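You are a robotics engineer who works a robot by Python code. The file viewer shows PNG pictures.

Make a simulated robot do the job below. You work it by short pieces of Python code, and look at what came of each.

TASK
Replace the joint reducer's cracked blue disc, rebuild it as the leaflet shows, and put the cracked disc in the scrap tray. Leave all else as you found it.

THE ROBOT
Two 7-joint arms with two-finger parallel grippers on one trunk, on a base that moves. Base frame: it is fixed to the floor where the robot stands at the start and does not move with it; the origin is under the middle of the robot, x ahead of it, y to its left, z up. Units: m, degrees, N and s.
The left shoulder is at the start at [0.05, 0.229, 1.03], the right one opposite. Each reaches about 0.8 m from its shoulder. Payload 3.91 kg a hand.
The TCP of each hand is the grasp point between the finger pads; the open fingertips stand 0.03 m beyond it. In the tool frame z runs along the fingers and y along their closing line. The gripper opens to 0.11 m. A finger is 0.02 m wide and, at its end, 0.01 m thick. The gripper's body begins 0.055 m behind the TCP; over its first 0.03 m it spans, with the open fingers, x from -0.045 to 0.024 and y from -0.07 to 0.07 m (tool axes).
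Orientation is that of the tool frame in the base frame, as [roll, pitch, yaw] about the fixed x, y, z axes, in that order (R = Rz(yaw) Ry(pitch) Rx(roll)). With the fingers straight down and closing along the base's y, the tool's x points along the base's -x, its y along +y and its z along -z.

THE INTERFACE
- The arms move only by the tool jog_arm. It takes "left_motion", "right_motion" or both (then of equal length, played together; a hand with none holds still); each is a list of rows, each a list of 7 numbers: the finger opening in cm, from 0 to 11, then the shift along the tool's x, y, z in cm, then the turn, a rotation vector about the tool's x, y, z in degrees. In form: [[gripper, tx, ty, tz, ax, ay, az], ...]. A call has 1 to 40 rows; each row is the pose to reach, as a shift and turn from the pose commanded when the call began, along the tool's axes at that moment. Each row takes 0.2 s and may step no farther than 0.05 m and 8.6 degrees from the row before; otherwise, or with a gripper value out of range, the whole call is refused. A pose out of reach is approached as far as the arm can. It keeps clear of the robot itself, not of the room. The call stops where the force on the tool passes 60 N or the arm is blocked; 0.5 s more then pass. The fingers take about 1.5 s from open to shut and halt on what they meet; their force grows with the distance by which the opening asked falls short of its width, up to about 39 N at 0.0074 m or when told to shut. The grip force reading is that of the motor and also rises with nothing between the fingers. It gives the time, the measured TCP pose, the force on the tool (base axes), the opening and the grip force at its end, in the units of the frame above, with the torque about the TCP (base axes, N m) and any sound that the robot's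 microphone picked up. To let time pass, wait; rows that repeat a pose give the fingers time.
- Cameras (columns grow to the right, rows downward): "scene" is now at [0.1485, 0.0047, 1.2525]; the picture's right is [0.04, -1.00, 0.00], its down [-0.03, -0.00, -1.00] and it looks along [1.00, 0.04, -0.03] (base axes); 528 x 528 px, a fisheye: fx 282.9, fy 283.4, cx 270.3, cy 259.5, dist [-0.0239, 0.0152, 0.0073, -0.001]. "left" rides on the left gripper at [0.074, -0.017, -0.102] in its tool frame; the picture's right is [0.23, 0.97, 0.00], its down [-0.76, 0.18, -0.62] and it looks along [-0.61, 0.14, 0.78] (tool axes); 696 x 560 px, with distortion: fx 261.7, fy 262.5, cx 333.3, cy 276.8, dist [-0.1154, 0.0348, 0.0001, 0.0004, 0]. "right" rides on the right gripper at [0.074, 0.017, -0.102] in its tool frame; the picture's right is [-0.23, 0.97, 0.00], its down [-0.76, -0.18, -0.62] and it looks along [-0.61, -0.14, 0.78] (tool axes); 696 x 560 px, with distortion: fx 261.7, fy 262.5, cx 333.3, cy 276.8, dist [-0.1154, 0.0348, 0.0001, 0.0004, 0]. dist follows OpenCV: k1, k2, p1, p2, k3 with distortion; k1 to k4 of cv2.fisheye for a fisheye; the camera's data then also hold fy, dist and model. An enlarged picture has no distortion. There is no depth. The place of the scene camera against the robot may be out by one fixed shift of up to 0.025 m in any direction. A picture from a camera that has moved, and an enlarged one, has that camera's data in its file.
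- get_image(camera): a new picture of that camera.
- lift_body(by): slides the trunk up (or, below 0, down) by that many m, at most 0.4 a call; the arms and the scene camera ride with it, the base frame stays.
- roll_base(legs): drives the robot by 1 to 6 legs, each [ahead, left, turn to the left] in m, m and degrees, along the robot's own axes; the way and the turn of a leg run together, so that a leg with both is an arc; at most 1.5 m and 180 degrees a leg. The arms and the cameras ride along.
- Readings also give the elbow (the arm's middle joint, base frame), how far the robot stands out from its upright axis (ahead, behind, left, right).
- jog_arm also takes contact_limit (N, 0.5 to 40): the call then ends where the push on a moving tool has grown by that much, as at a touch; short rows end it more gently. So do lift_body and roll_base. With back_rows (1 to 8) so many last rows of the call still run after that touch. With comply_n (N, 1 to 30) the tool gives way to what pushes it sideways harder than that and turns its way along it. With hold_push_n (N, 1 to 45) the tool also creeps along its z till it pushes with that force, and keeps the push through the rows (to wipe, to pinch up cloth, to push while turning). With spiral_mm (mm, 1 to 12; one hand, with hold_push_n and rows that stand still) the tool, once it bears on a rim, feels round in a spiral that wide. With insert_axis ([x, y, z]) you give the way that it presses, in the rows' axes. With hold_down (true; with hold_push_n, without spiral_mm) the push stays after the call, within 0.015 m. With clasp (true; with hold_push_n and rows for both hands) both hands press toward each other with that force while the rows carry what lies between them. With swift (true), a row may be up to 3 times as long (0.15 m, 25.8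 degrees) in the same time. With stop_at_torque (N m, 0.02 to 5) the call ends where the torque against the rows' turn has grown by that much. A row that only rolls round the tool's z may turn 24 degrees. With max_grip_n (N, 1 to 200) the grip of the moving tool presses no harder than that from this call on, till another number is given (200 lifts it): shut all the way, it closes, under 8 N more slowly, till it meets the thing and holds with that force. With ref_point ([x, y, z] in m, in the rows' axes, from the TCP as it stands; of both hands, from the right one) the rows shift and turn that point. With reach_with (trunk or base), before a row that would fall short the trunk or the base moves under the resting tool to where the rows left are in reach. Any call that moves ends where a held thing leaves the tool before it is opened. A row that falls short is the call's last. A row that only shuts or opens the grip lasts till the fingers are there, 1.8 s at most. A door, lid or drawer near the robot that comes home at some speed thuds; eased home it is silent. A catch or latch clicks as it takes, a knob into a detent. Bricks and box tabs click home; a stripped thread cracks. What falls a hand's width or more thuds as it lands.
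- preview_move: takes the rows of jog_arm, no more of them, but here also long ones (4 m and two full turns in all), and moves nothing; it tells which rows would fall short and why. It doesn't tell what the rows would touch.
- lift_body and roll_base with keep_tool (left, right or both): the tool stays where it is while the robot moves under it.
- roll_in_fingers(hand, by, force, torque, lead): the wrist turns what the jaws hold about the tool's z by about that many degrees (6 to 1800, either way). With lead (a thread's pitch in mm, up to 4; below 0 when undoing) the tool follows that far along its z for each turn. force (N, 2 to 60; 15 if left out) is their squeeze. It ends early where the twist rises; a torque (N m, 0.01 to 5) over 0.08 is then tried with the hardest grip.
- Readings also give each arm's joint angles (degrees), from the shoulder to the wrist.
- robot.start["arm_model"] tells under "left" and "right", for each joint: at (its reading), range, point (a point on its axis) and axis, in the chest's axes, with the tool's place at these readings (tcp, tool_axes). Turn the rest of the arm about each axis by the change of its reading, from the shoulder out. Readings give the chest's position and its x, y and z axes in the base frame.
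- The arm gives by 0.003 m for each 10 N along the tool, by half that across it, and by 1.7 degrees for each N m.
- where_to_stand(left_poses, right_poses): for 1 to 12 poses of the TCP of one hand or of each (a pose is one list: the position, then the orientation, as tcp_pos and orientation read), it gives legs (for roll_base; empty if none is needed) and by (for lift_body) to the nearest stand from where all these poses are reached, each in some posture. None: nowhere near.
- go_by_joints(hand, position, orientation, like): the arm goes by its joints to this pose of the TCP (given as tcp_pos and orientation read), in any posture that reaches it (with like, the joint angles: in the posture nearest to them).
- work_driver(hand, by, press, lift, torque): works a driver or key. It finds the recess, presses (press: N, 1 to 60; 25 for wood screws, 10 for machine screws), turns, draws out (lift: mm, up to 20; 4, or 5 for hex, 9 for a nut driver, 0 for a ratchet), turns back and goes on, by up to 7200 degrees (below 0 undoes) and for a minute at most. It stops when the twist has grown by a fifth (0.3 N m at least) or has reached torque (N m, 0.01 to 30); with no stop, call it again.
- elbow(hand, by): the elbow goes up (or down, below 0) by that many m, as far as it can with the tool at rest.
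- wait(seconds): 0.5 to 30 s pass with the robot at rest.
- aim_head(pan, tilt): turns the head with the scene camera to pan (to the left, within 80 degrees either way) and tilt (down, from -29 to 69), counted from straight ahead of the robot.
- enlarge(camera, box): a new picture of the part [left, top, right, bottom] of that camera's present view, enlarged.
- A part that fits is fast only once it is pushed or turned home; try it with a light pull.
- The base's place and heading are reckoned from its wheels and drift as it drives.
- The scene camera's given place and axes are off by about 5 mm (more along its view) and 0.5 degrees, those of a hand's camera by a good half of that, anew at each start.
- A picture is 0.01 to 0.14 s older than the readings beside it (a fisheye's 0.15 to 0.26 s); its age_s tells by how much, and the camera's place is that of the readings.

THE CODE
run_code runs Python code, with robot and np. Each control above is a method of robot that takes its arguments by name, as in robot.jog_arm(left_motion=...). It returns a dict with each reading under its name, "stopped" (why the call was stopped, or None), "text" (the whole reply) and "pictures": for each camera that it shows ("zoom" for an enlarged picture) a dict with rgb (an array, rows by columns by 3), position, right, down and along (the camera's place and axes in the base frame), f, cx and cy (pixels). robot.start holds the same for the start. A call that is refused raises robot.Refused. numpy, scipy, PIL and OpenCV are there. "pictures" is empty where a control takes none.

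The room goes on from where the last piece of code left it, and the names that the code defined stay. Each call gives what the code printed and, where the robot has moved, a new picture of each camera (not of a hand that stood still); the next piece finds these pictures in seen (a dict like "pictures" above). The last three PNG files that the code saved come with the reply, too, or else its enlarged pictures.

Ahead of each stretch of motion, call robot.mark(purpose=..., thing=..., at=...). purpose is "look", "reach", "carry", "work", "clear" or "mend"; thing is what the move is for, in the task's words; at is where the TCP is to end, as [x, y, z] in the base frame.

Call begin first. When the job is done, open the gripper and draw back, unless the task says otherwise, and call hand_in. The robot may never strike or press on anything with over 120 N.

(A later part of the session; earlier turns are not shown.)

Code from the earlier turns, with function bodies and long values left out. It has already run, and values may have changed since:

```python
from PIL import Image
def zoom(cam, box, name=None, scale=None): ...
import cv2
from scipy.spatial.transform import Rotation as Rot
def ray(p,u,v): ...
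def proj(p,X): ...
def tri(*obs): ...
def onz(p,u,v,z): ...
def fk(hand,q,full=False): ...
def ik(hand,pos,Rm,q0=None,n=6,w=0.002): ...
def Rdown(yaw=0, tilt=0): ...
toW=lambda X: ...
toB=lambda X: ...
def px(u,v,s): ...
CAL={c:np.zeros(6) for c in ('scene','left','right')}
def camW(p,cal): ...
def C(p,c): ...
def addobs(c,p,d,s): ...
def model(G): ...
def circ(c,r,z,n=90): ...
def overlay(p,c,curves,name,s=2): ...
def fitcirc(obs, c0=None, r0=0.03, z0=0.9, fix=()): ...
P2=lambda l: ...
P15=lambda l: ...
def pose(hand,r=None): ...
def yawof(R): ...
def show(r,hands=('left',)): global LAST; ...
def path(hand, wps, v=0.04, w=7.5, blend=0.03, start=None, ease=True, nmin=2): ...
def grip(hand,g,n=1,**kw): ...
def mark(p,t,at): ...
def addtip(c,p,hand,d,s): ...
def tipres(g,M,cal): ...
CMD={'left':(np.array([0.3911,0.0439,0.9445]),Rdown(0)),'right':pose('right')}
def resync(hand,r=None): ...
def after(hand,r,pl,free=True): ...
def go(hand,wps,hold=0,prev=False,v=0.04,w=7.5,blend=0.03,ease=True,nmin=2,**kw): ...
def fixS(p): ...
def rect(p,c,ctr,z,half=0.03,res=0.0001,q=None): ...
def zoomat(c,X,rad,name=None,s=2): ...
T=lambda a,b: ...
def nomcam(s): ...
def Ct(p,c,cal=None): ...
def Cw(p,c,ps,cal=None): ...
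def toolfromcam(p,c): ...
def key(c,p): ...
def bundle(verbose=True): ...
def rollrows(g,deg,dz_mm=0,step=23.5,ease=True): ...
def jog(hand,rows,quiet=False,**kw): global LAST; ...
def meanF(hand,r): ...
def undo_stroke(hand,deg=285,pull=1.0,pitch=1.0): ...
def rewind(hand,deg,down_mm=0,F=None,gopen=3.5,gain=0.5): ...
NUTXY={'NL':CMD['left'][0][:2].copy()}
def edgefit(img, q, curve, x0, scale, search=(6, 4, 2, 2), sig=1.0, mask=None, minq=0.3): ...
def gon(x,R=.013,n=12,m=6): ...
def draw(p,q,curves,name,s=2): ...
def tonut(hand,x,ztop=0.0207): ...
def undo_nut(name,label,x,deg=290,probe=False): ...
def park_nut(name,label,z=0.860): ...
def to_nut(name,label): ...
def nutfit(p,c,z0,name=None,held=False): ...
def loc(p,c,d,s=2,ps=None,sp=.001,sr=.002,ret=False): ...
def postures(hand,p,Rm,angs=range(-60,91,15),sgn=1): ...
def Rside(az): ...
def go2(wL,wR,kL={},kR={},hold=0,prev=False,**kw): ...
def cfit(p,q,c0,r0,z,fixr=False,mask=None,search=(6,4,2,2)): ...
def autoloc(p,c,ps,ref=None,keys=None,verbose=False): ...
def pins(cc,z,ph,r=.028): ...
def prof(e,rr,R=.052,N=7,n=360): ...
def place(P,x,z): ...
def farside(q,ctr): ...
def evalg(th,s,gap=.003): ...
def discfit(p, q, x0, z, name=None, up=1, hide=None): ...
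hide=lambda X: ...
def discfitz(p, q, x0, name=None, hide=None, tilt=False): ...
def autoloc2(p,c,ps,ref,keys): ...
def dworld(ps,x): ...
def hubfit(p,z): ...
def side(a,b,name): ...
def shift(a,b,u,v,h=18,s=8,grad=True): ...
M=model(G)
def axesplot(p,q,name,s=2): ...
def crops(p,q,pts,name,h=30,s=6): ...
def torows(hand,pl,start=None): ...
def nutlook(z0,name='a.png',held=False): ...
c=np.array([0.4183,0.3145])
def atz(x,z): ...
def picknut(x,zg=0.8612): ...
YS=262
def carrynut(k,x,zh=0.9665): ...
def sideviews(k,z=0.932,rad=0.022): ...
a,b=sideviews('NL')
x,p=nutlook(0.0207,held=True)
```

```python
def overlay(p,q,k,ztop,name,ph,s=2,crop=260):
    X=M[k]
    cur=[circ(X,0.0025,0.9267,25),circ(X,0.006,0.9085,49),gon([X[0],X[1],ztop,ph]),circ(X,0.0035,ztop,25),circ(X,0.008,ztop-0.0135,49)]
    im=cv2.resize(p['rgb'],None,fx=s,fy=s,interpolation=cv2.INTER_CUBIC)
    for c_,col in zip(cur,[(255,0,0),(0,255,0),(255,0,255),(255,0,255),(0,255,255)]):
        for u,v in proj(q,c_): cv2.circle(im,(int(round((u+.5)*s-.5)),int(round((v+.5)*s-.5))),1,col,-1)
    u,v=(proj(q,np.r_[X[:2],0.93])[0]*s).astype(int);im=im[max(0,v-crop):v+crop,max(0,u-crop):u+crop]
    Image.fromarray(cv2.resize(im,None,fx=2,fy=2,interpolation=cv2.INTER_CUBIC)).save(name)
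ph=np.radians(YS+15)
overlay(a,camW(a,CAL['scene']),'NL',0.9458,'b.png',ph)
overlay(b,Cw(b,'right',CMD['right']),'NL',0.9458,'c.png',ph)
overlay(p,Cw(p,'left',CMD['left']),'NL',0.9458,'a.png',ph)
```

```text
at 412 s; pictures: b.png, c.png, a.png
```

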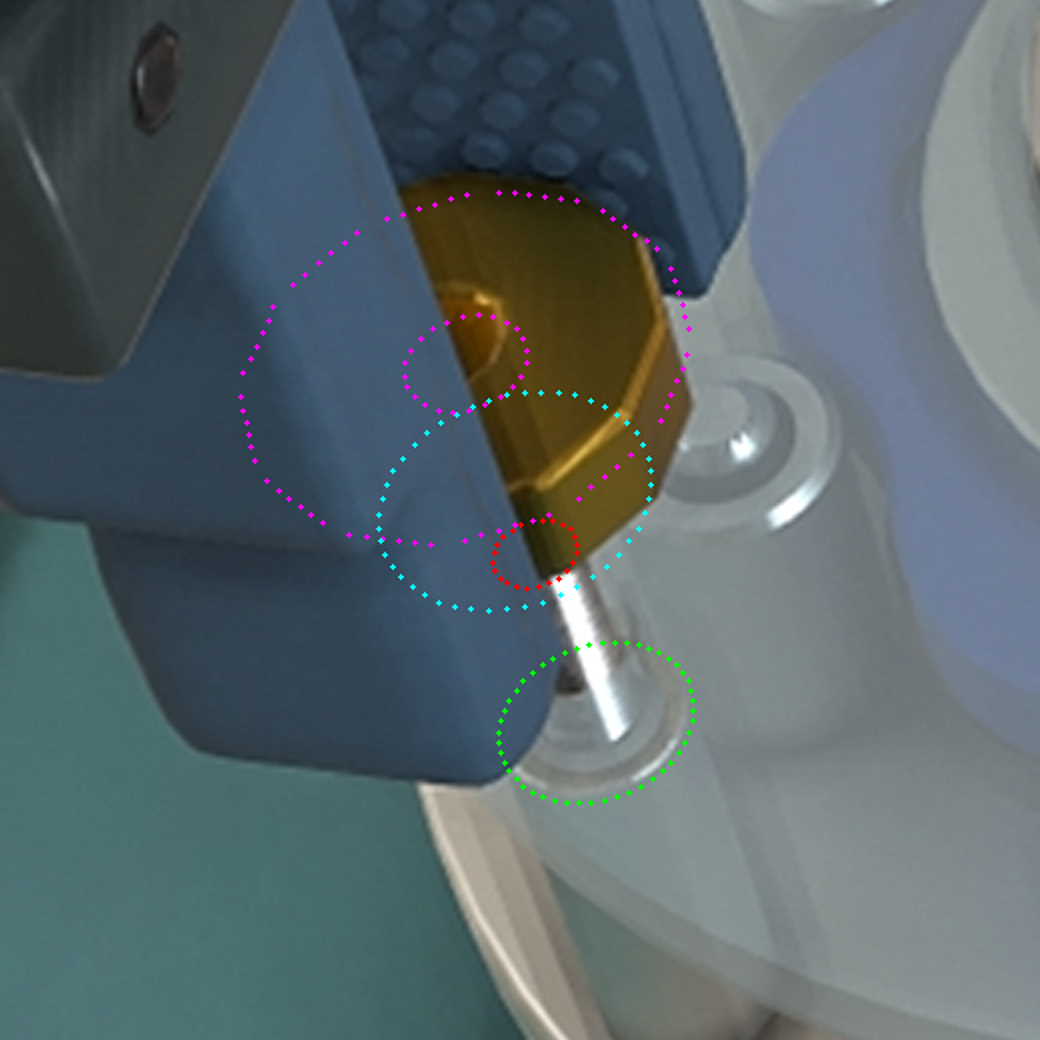

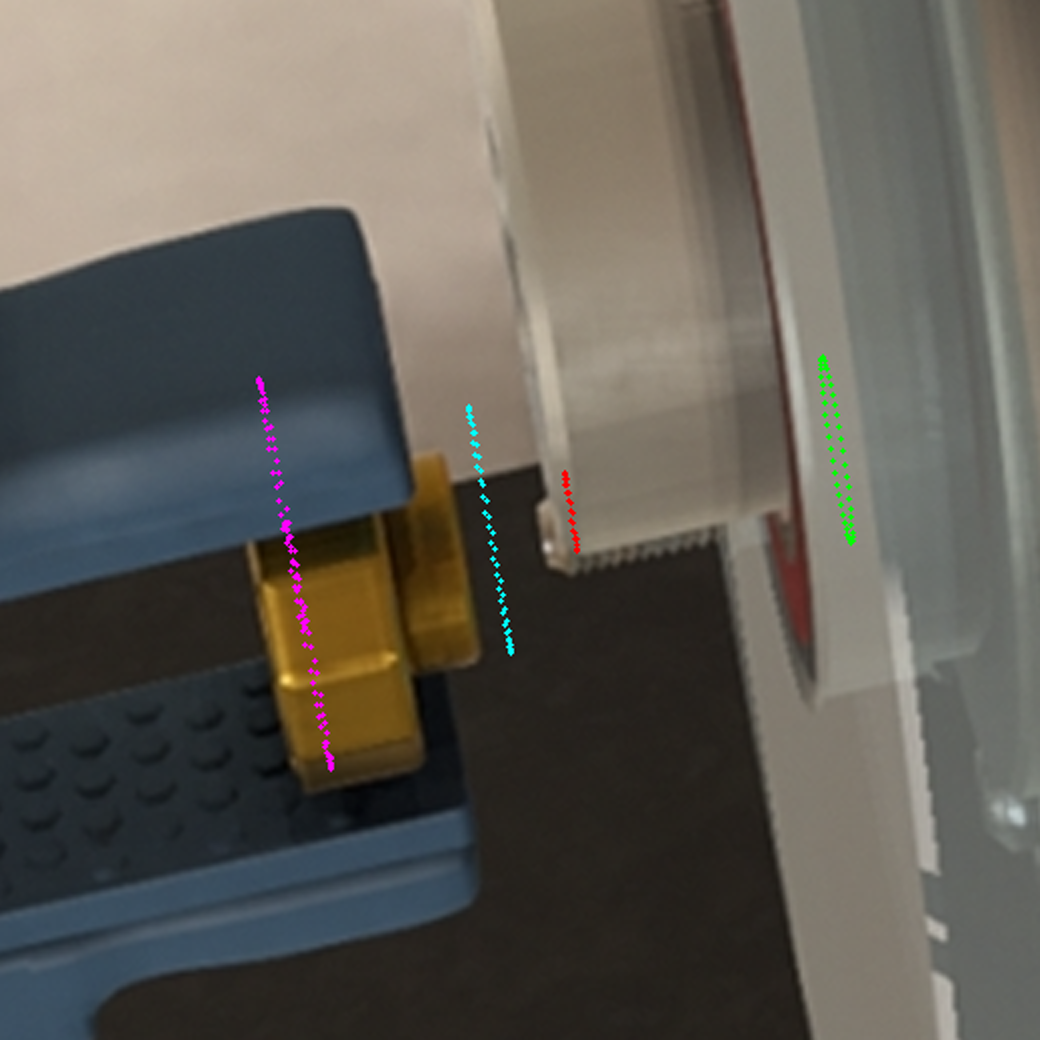

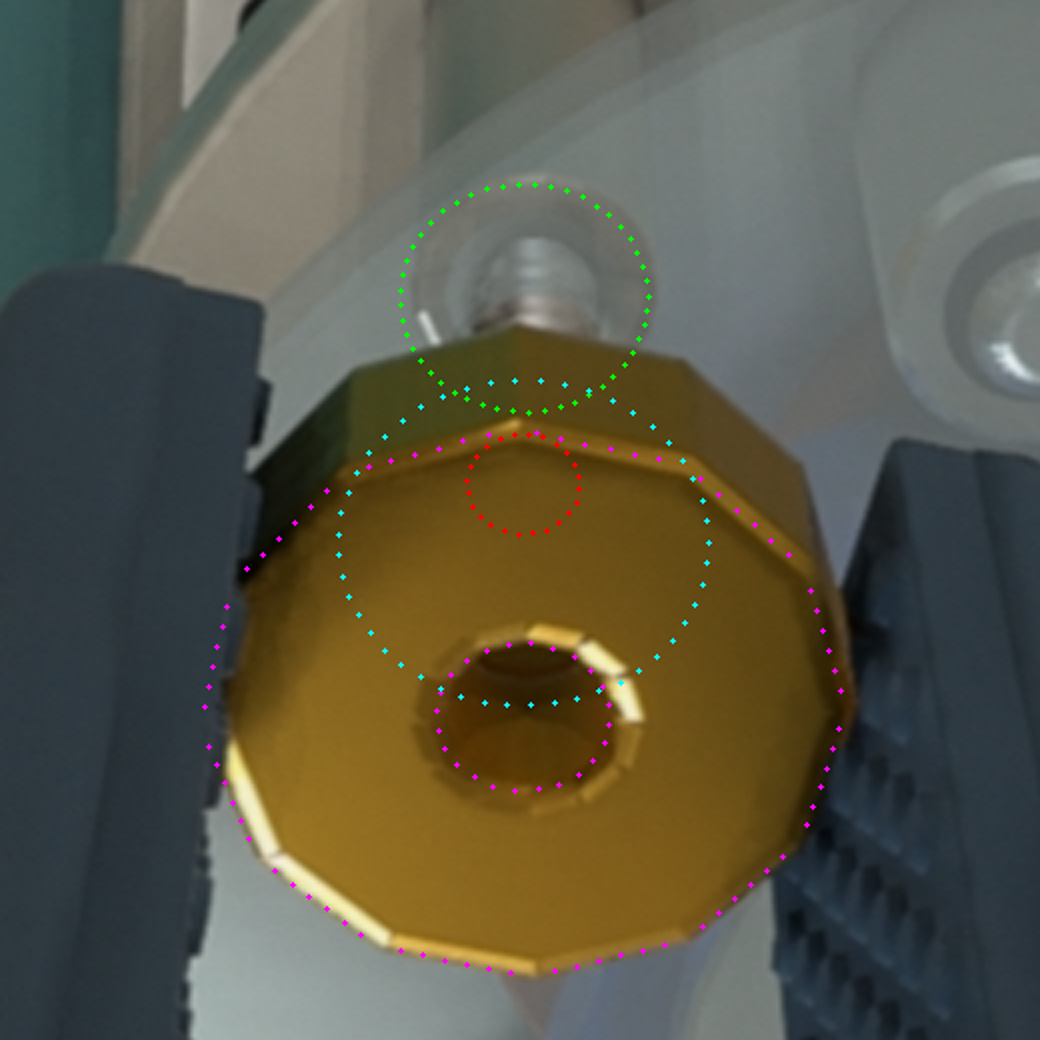

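```python
t=CMD['left'][0]+[-0.0001,-0.0007,0]
r=go('left',[(np.r_[t[:2],0.9635],None,0),(np.r_[t[:2],0.9525],None,0)],v=0.002,blend=0.001,contact_limit=4,hold=3)
print(meanF('left',r))
a,b=sideviews('NL')
Image.fromarray(a['rgb']).save('b.png');Image.fromarray(b['rgb']).save('c.png')
x,p=nutlook(0.0207,held=True)
```

```text
t 415.1 stopped None
  left p [0.3408 0.0946 0.9516] zax [  0.03   0.2  -57.3 ] yaw -98.07 F [-0.2  0.8  3.8] T [ 0.06  0.03 -0.01] open 0.0243 gf 25.2 q [120.4, 32.1, -111.0, 123.1, -70.2, 73.7, 165.3]
   {'left_mean force': [0.11, 0.68, 2.63], 'right_mean force': [-0.01, -0.01, 0.24], "left joints allow a turn about the tool's z of": [340.0, -30.0]}
   meas-cmd [ 0.05  0.46 -0.9   0.2  -0.03 -0.07]
[0.2698 0.6338 2.63  ]
nut in tool mm [-1.43  1.01 22.14] phase 15.0 0.32 45
at 415 s; pictures: scene, left, b.png, c.png, a.png
```

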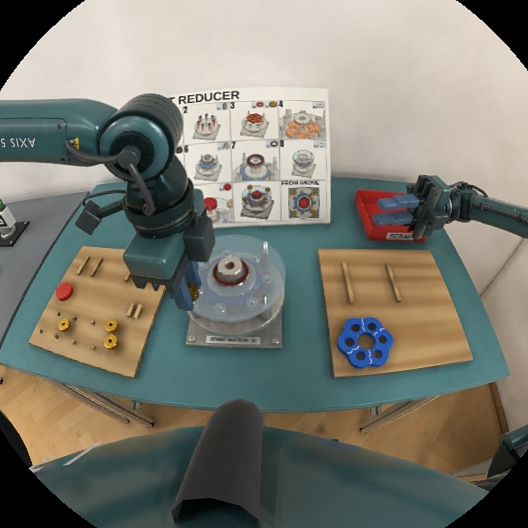

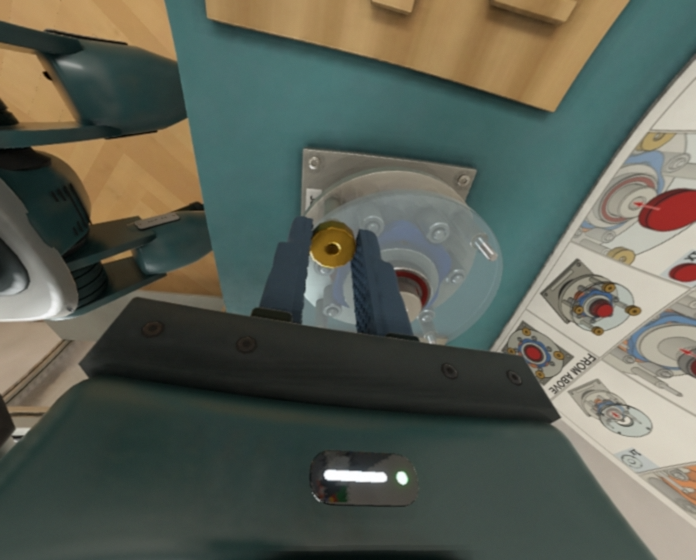

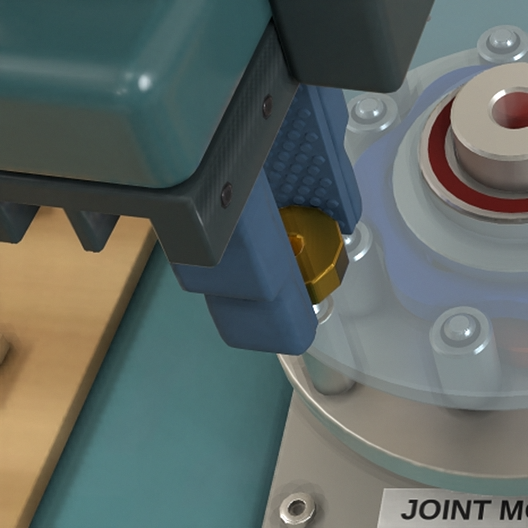

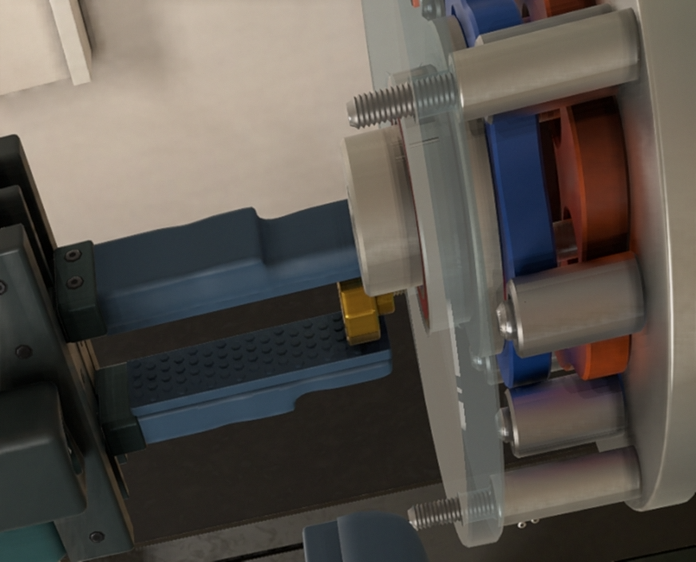

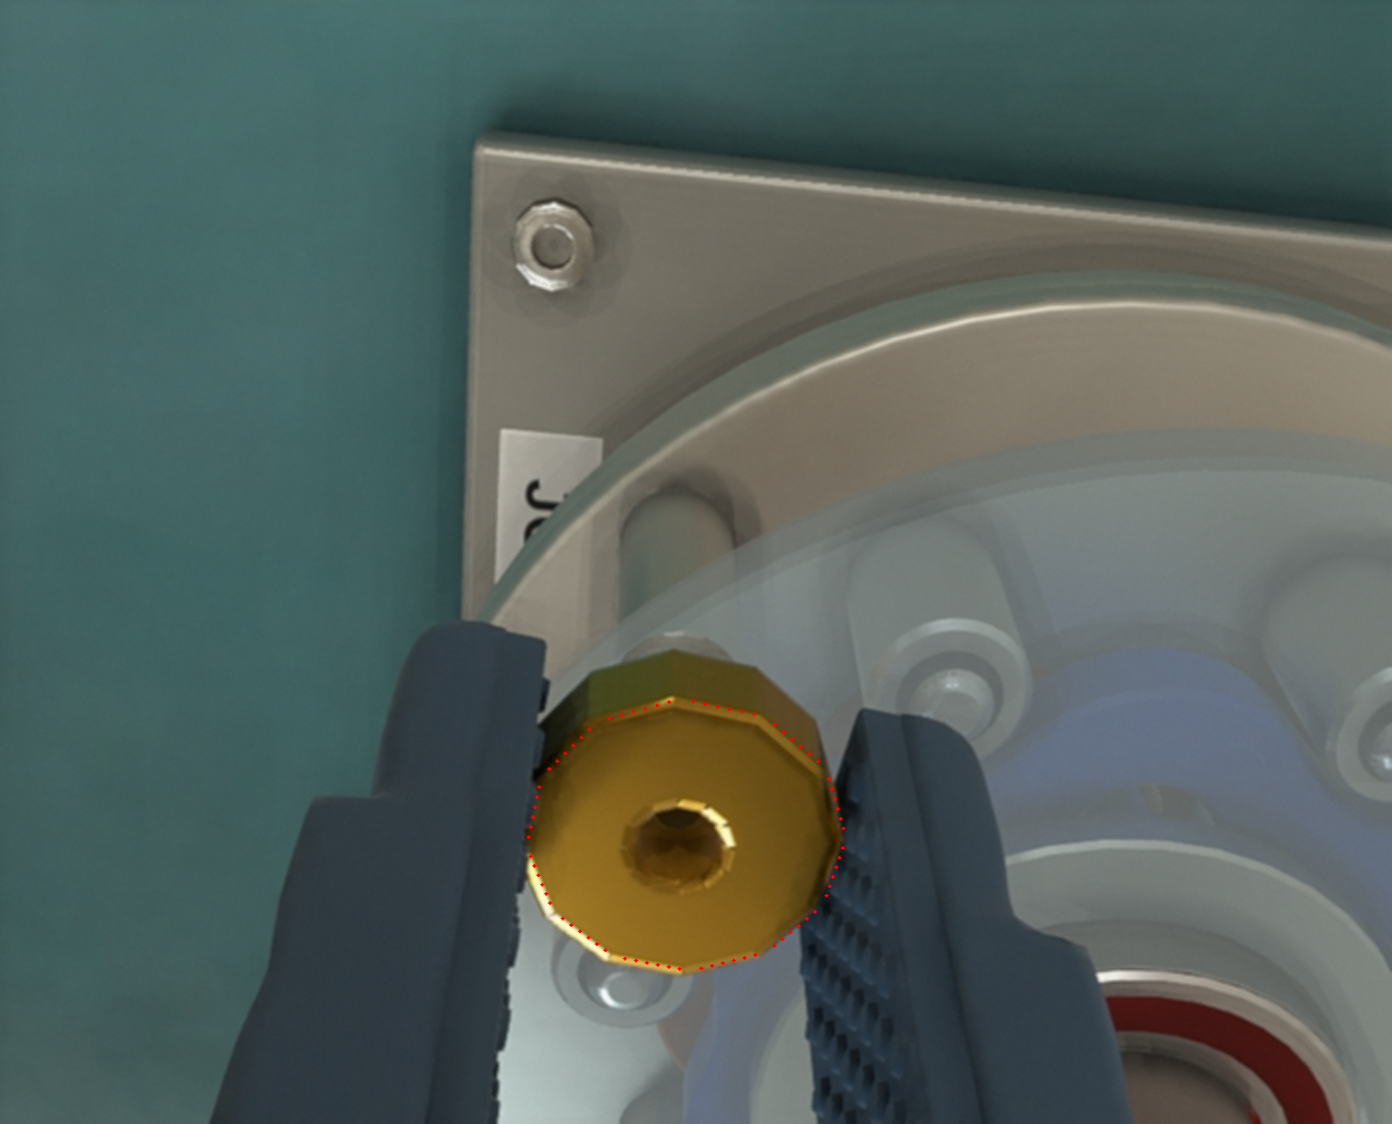

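```python
def tz(r): 
    return float(np.array(r['left_wrist_torque'])[2])
def stroke(deg=300,extra=0,step=23.5,tq=0.2):
    rows=rollrows(0,deg,deg/360+extra,step=step);rows+=[rows[-1]]*2
    r=jog('left',rows,quiet=True,stop_at_torque=tq)
    F=meanF('left',r);print('t',r['t'],'z',CMD['left'][0][2].round(4),'yaw',round(yawof(CMD['left'][1]),1),'F',F.round(2),'Tz',tz(r),'open',r['left_opening'],r['stopped'],[l for l in r['text'].split('\n') if 'sound' in l or 'heard' in l])
    return r,F
mark('work','thumb nut',np.r_[CMD['left'][0][:2],0.949])
r,F=stroke()
a,b=sideviews('NL')
Image.fromarray(a['rgb']).save('b.png');Image.fromarray(b['rgb']).save('c.png')
x,p=nutlook(0.0207,held=True)
```

```text
t 418.4 z 0.9517 yaw -38.0 F [-0.3   0.23  3.37] Tz 0.02 open 0.0243 None []
nut in tool mm [-0.08  0.02 19.44] phase 15.5 0.15 42
at 418 s; pictures: scene, left, b.png, c.png, a.png
```

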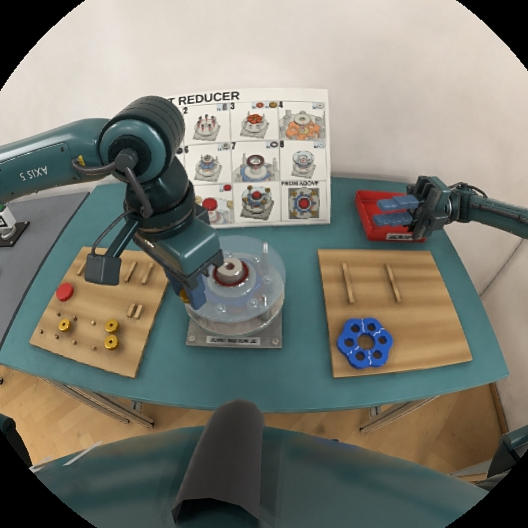

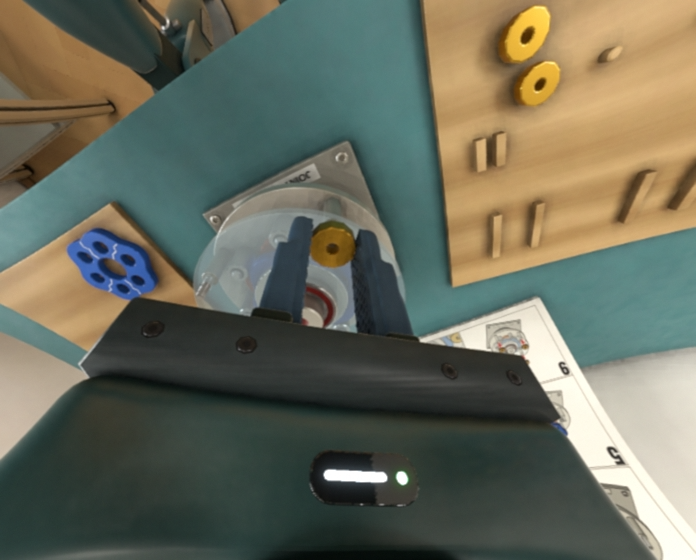

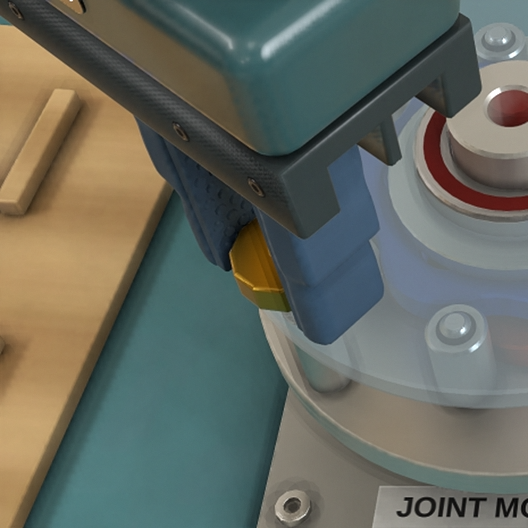

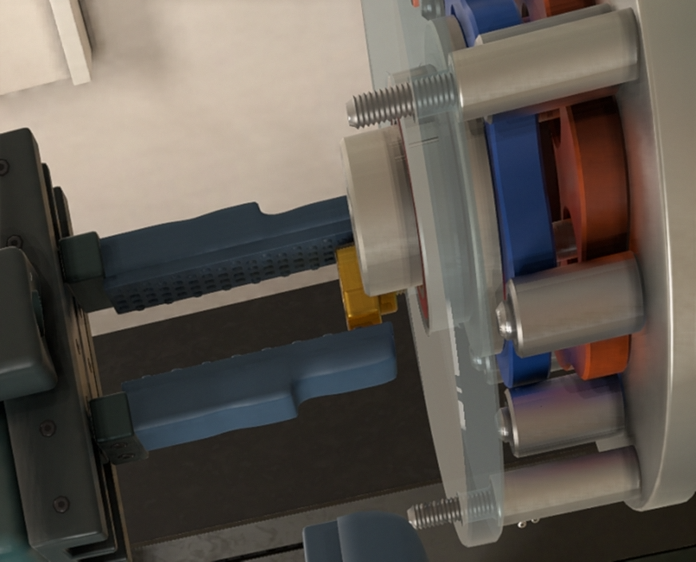

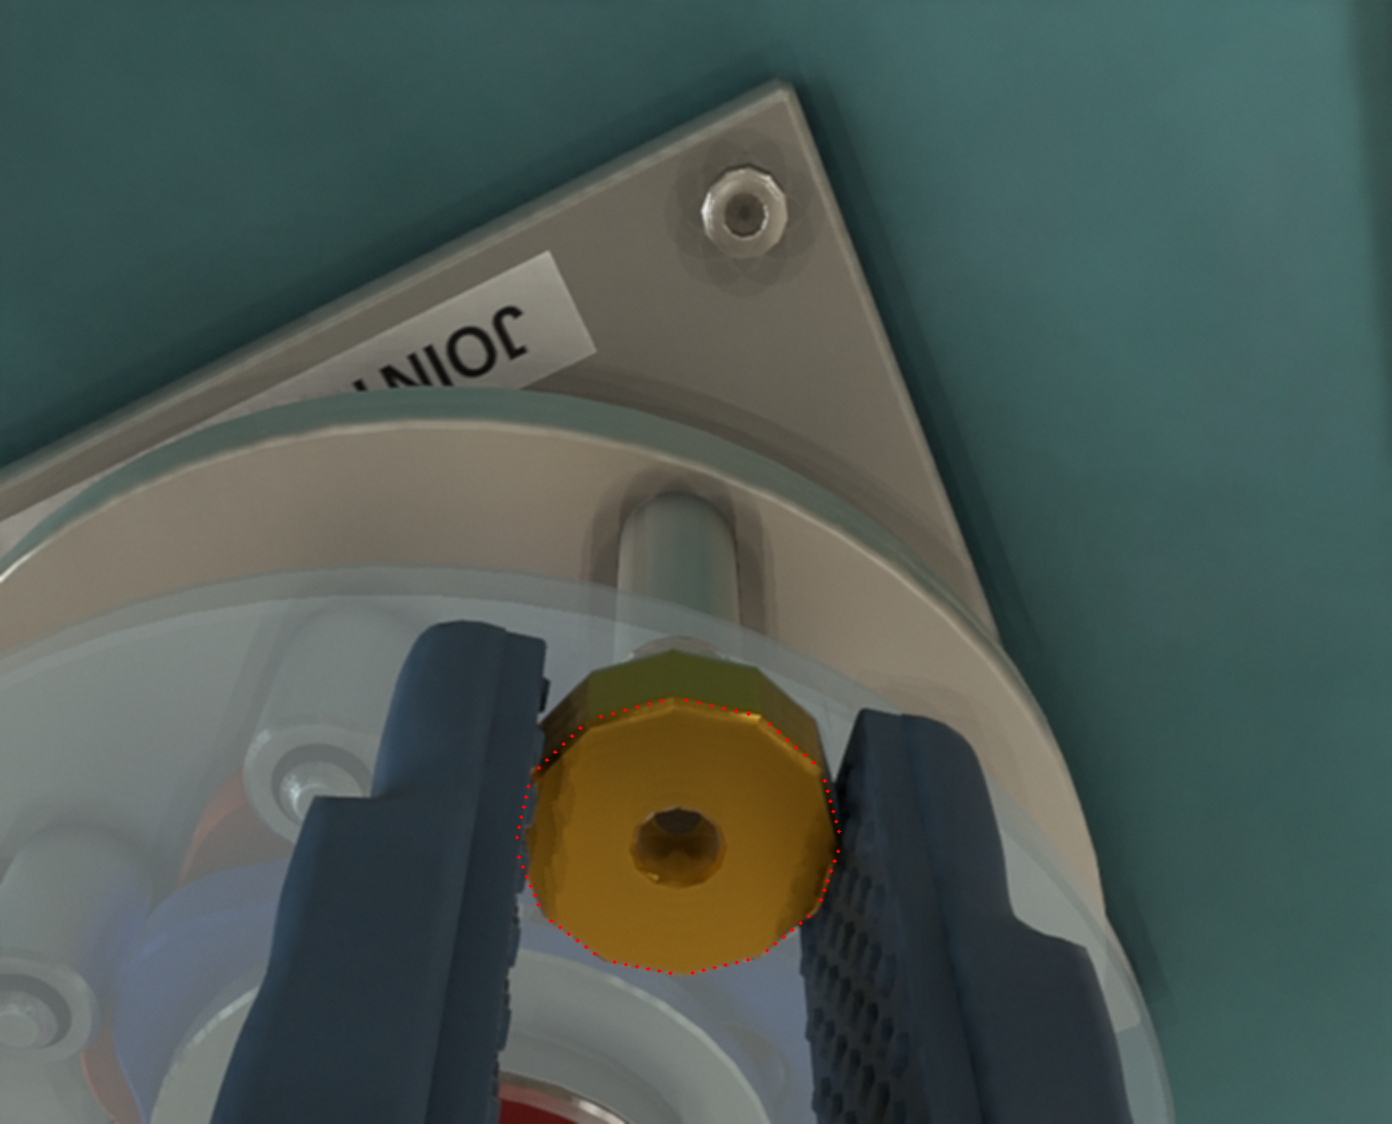

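```python
for i in range(3):
    r=rewind('left',-300,down_mm=-1.3 if i==0 else 0,F=F)
    r,F=stroke(extra=0.3 if i==0 else 0)
    if r['stopped']: break
a,b=sideviews('NL')
Image.fromarray(a['rgb']).save('b.png');Image.fromarray(b['rgb']).save('c.png')
x,p=nutlook(0.0207,held=True)
```

```text
t 426.0 z 0.9518 yaw -38.0 F [ 2.26 -0.41  0.63] Tz 0.04 open 0.0243 None []
t 434.6 z 0.951 yaw -38.0 F [-0.35 -0.63  0.03] Tz 0.0 open 0.0243 None []
t 442.9 z 0.9502 yaw -38.0 F [-0.16 -0.1   3.15] Tz 0.05 open 0.0243 None []
nut in tool mm [-0.87  0.13 21.37] phase 13.1 0.21 41
at 443 s; pictures: scene, b.png, c.png, a.png
```

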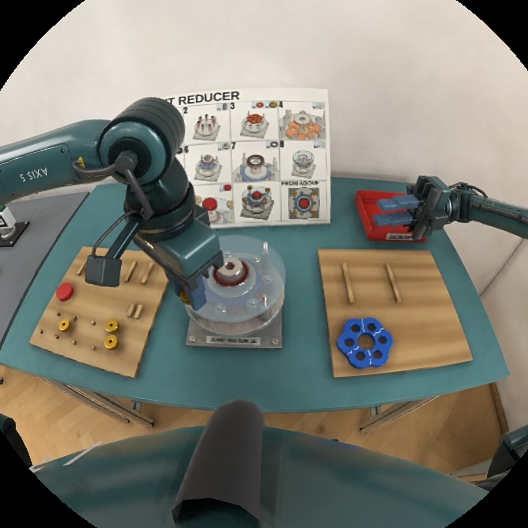

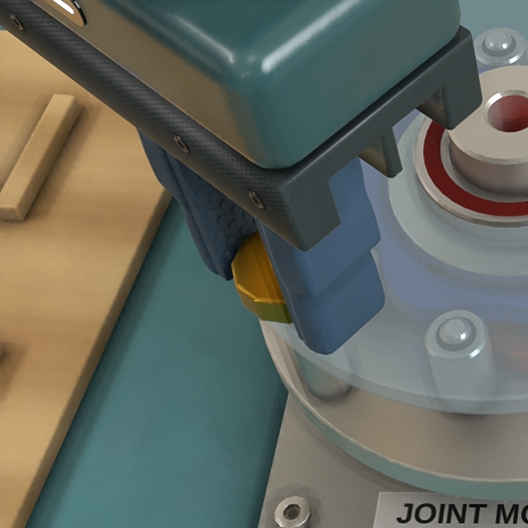

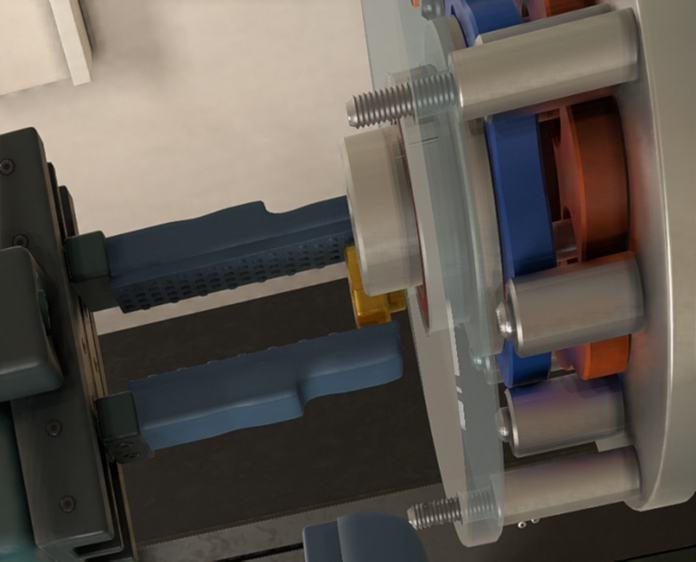

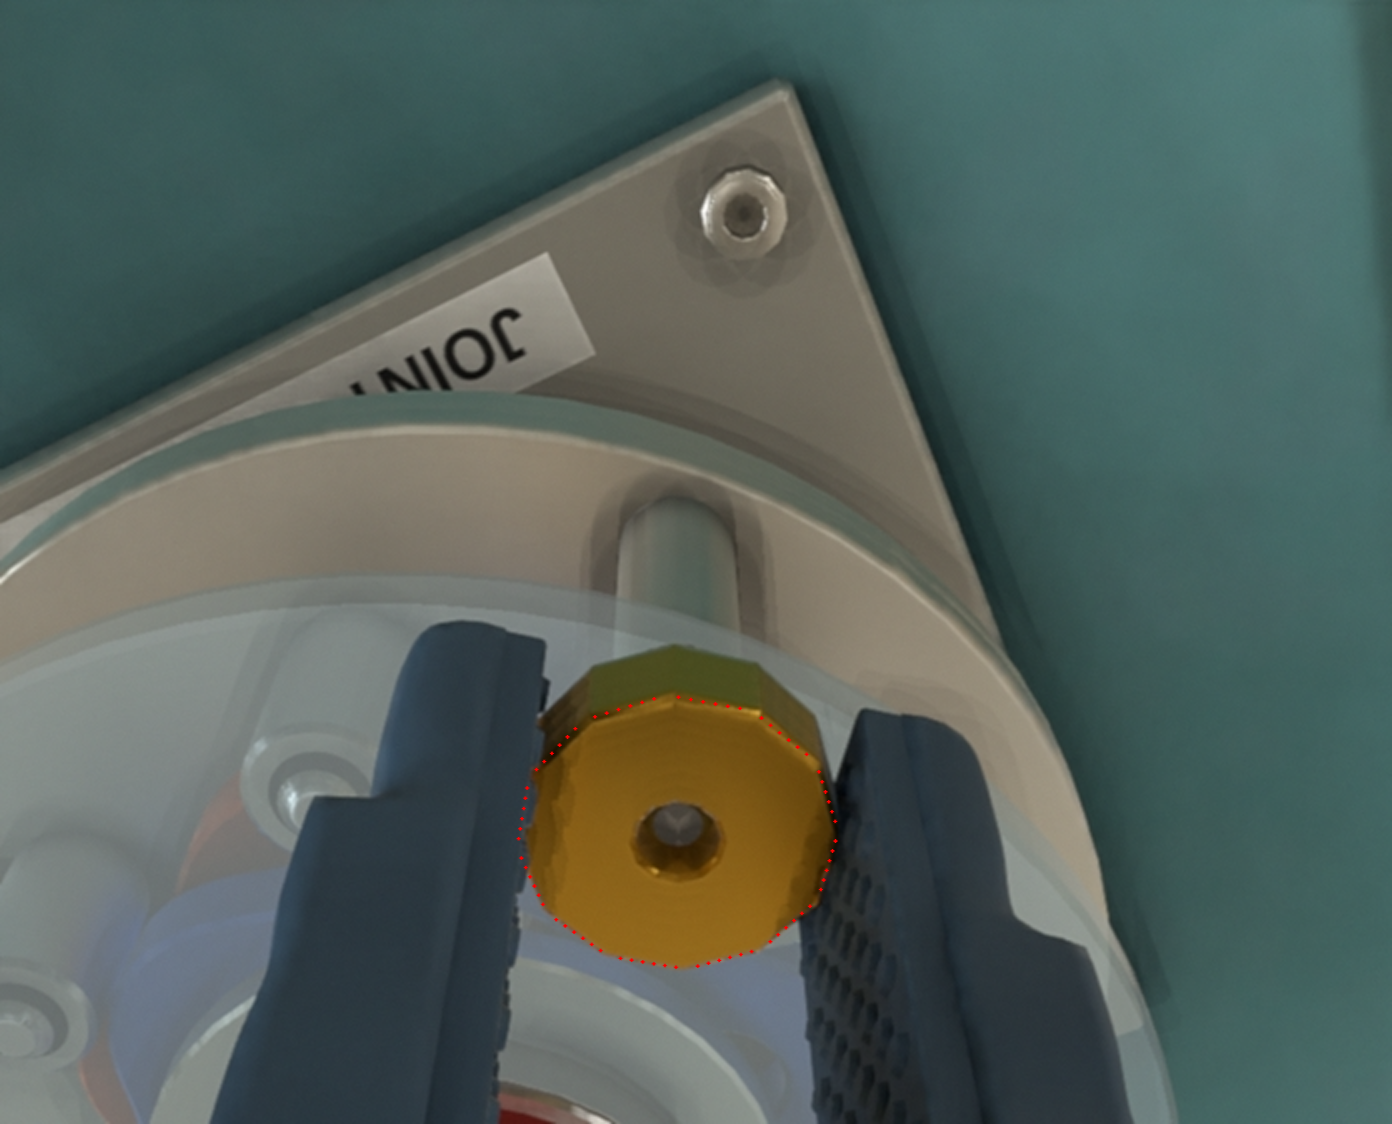

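```python
def finalstroke(fast=160,total=300,slow=7,tq=0.15,g=20):
    a=[];x=0
    while x<total-1e-6:
        st=12 if x==0 else (23.5 if x+23.5<=fast else (max(slow,(fast-x)) if x<fast else slow));x=min(total,x+st);a.append(x)
    rows=[[0,0,0,float(v/3600),0,0,float(v)] for v in a][:38];rows+=[rows[-1]]*2
    p0,R0=CMD['left']
    r=jog('left',rows,quiet=True,stop_at_torque=tq,max_grip_n=g)
    turned=(yawof(R0)-yawof(CMD['left'][1]))%360
    if r['stopped']: CMD['left']=(np.r_[p0[:2],p0[2]-turned/360000],Rdown(yawof(CMD['left'][1])))
    print('t',r['t'],'turned',round(turned,1),'F',meanF('left',r).round(2),'T',r['left_wrist_torque'],'open',r['left_opening'],r['left_grip_force'],r['stopped'],[l for l in r['text'].split('\n') if 'sound' in l or 'heard' in l])
    return r
r=rewind('left',-300,down_mm=-0.5,F=F)
r=finalstroke()
a,b=sideviews('NL')
Image.fromarray(a['rgb']).save('b.png');Image.fromarray(b['rgb']).save('c.png')
x,p=nutlook(0.0207,held=True)
```

```text
t 452.6 stopped stopped in row 22 (left hand): the torque grew by the amount asked; the commanded pose is now the measured one
  left p [0.3414 0.0935 0.9488] zax [  0.08   0.11 -57.3 ] yaw 8.13 F [-0.2  0.1  0. ] T [ 0.04 -0.01 -0.16] open 0.0243 gf 19.4 q [101.4, 35.3, -91.8, 123.3, -79.7, 89.0, -84.1]
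   {"left joints allow a turn about the tool's z of": [90.0, -260.0], 'stopped in row 22 (left hand)': 'the torque grew by the amount asked; the commanded pose is now the measured one'}
   resynced [0.3414 0.0935 0.9488]
t 452.6 turned 253.9 F [-0.17  0.15  0.  ] T [0.04, 0.0, -0.16] open 0.0243 19.4 stopped in row 22 (left hand): the torque grew by the amount asked; the commanded pose is now the measured one []
nut in tool mm [-0.82  0.17 21.52] phase 12.2 0.28 49
at 453 s; pictures: scene, left, b.png, c.png, a.png
```

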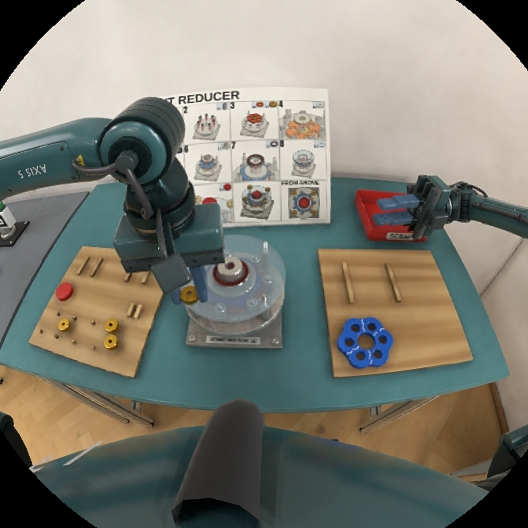

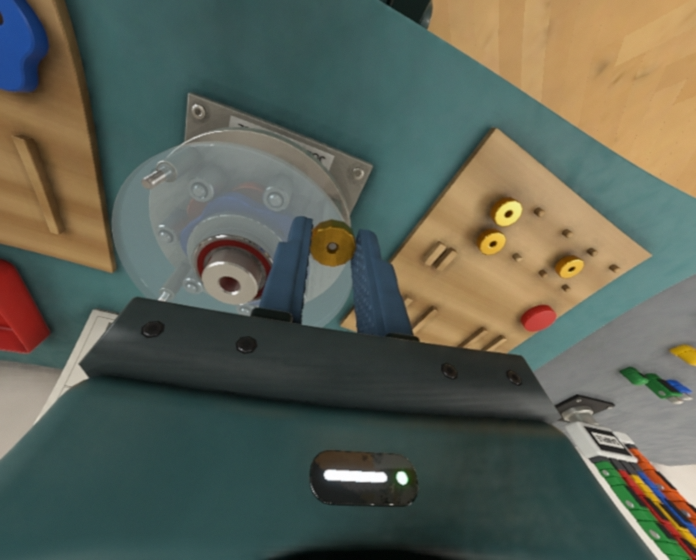

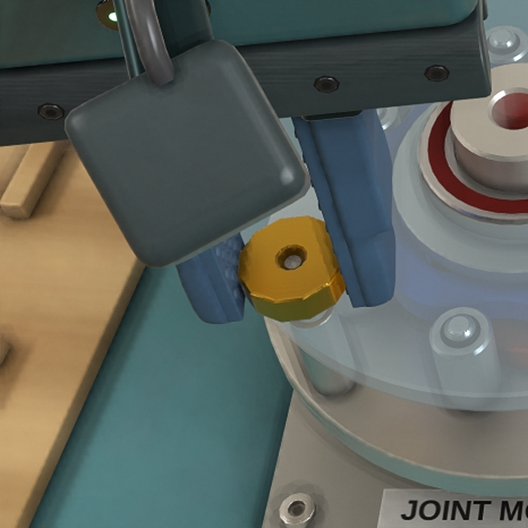

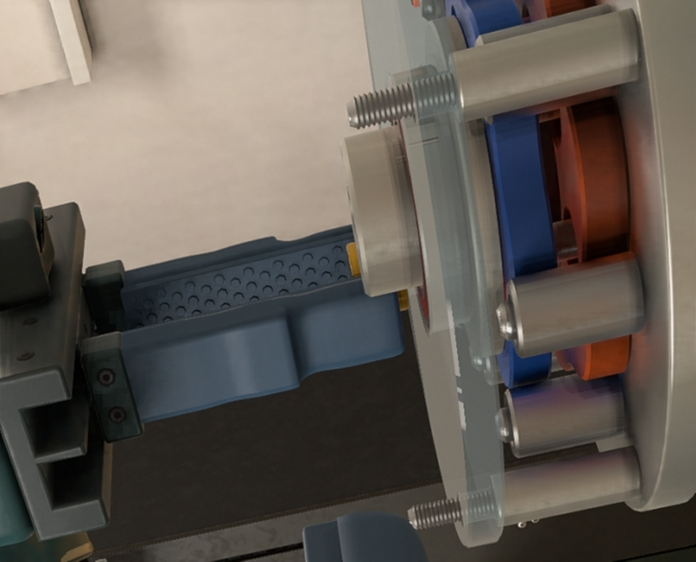

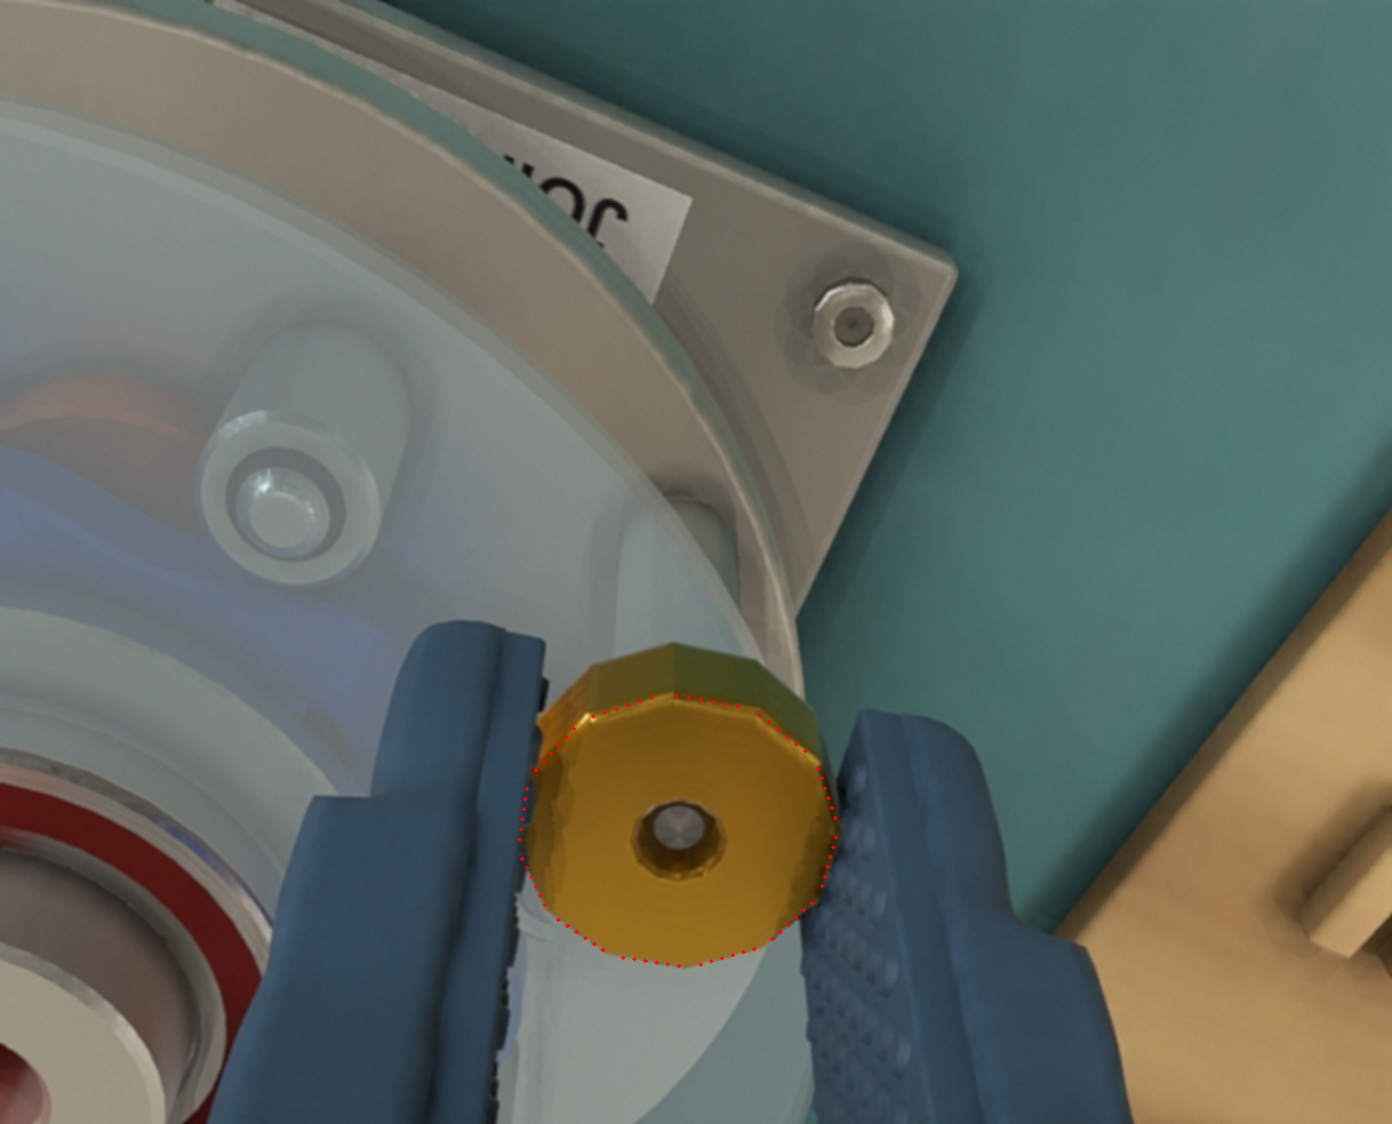

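```python
def snug(deg=3):
    rows=[[0,0,0,0,0,0,deg/2],[0,0,0,0,0,0,deg]];rows+=[rows[-1]]*2
    r=jog('left',rows,quiet=True)
    print('snug',deg,'yaw',round(yawof(pose('left',r)[1]),1),'cmd',round(yawof(CMD['left'][1]),1),'T',r['left_wrist_torque'],'F',meanF('left',r).round(1),'open',r['left_opening'],r['stopped'],[l for l in r['text'].split('\n') if 'sound' in l or 'heard' in l]);return r
r=snug(3)
x,p=nutlook(0.0207,held=True)
```

```text
snug 3 yaw 5.9 cmd 5.1 T [-0.03, 0.01, 0.12] F [-0.2 -0.5  0.3] open 0.0243 None []
nut in tool mm [-0.82  0.16 21.56] phase 12.7 0.29 47
at 454 s; pictures: scene, a.png
```

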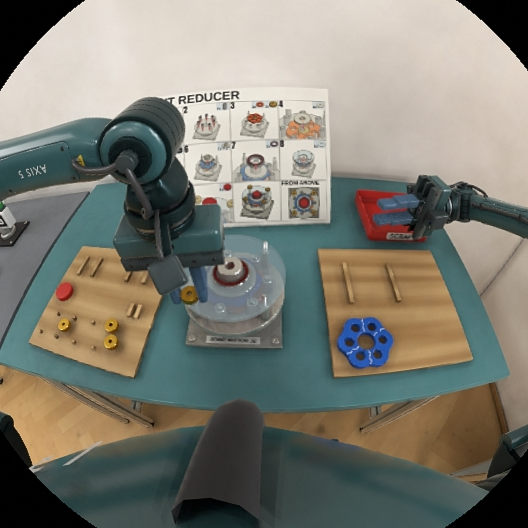

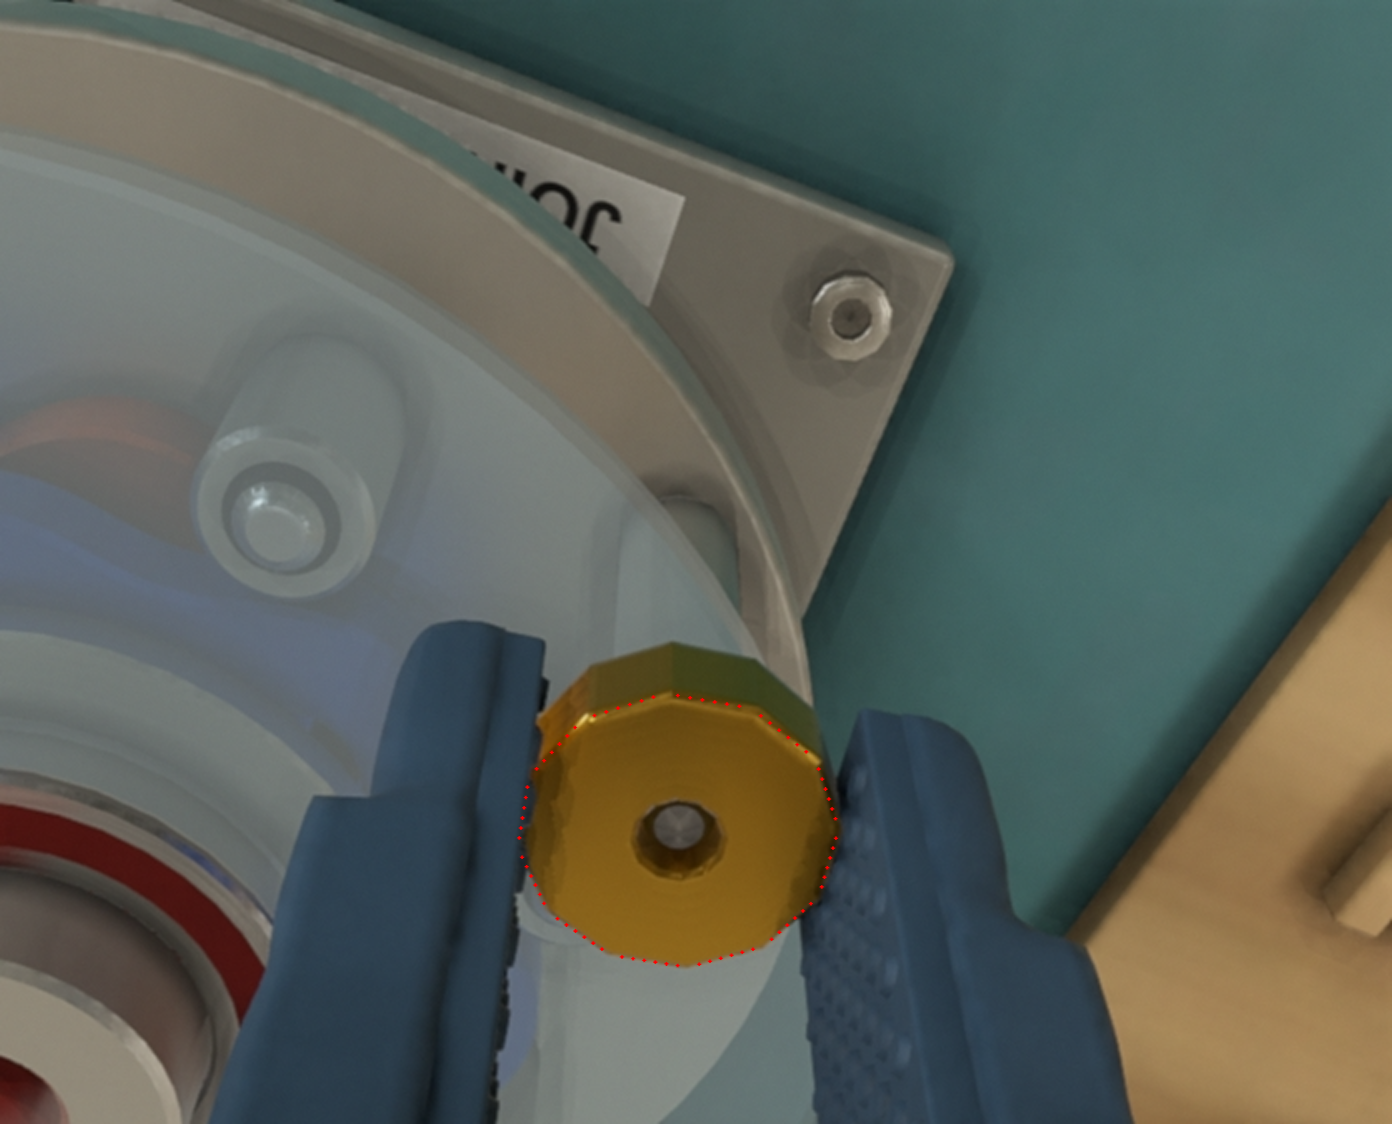

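```python
r=snug(8)
x,p=nutlook(0.0207,held=True)
```

```text
snug 8 yaw -2.0 cmd -2.9 T [-0.02, -0.02, 0.17] F [-0.2 -0.4  0.3] open 0.0243 None []
nut in tool mm [-0.99  0.21 21.75] phase 10.5 0.28 48
at 454 s; pictures: scene, left, a.png
```

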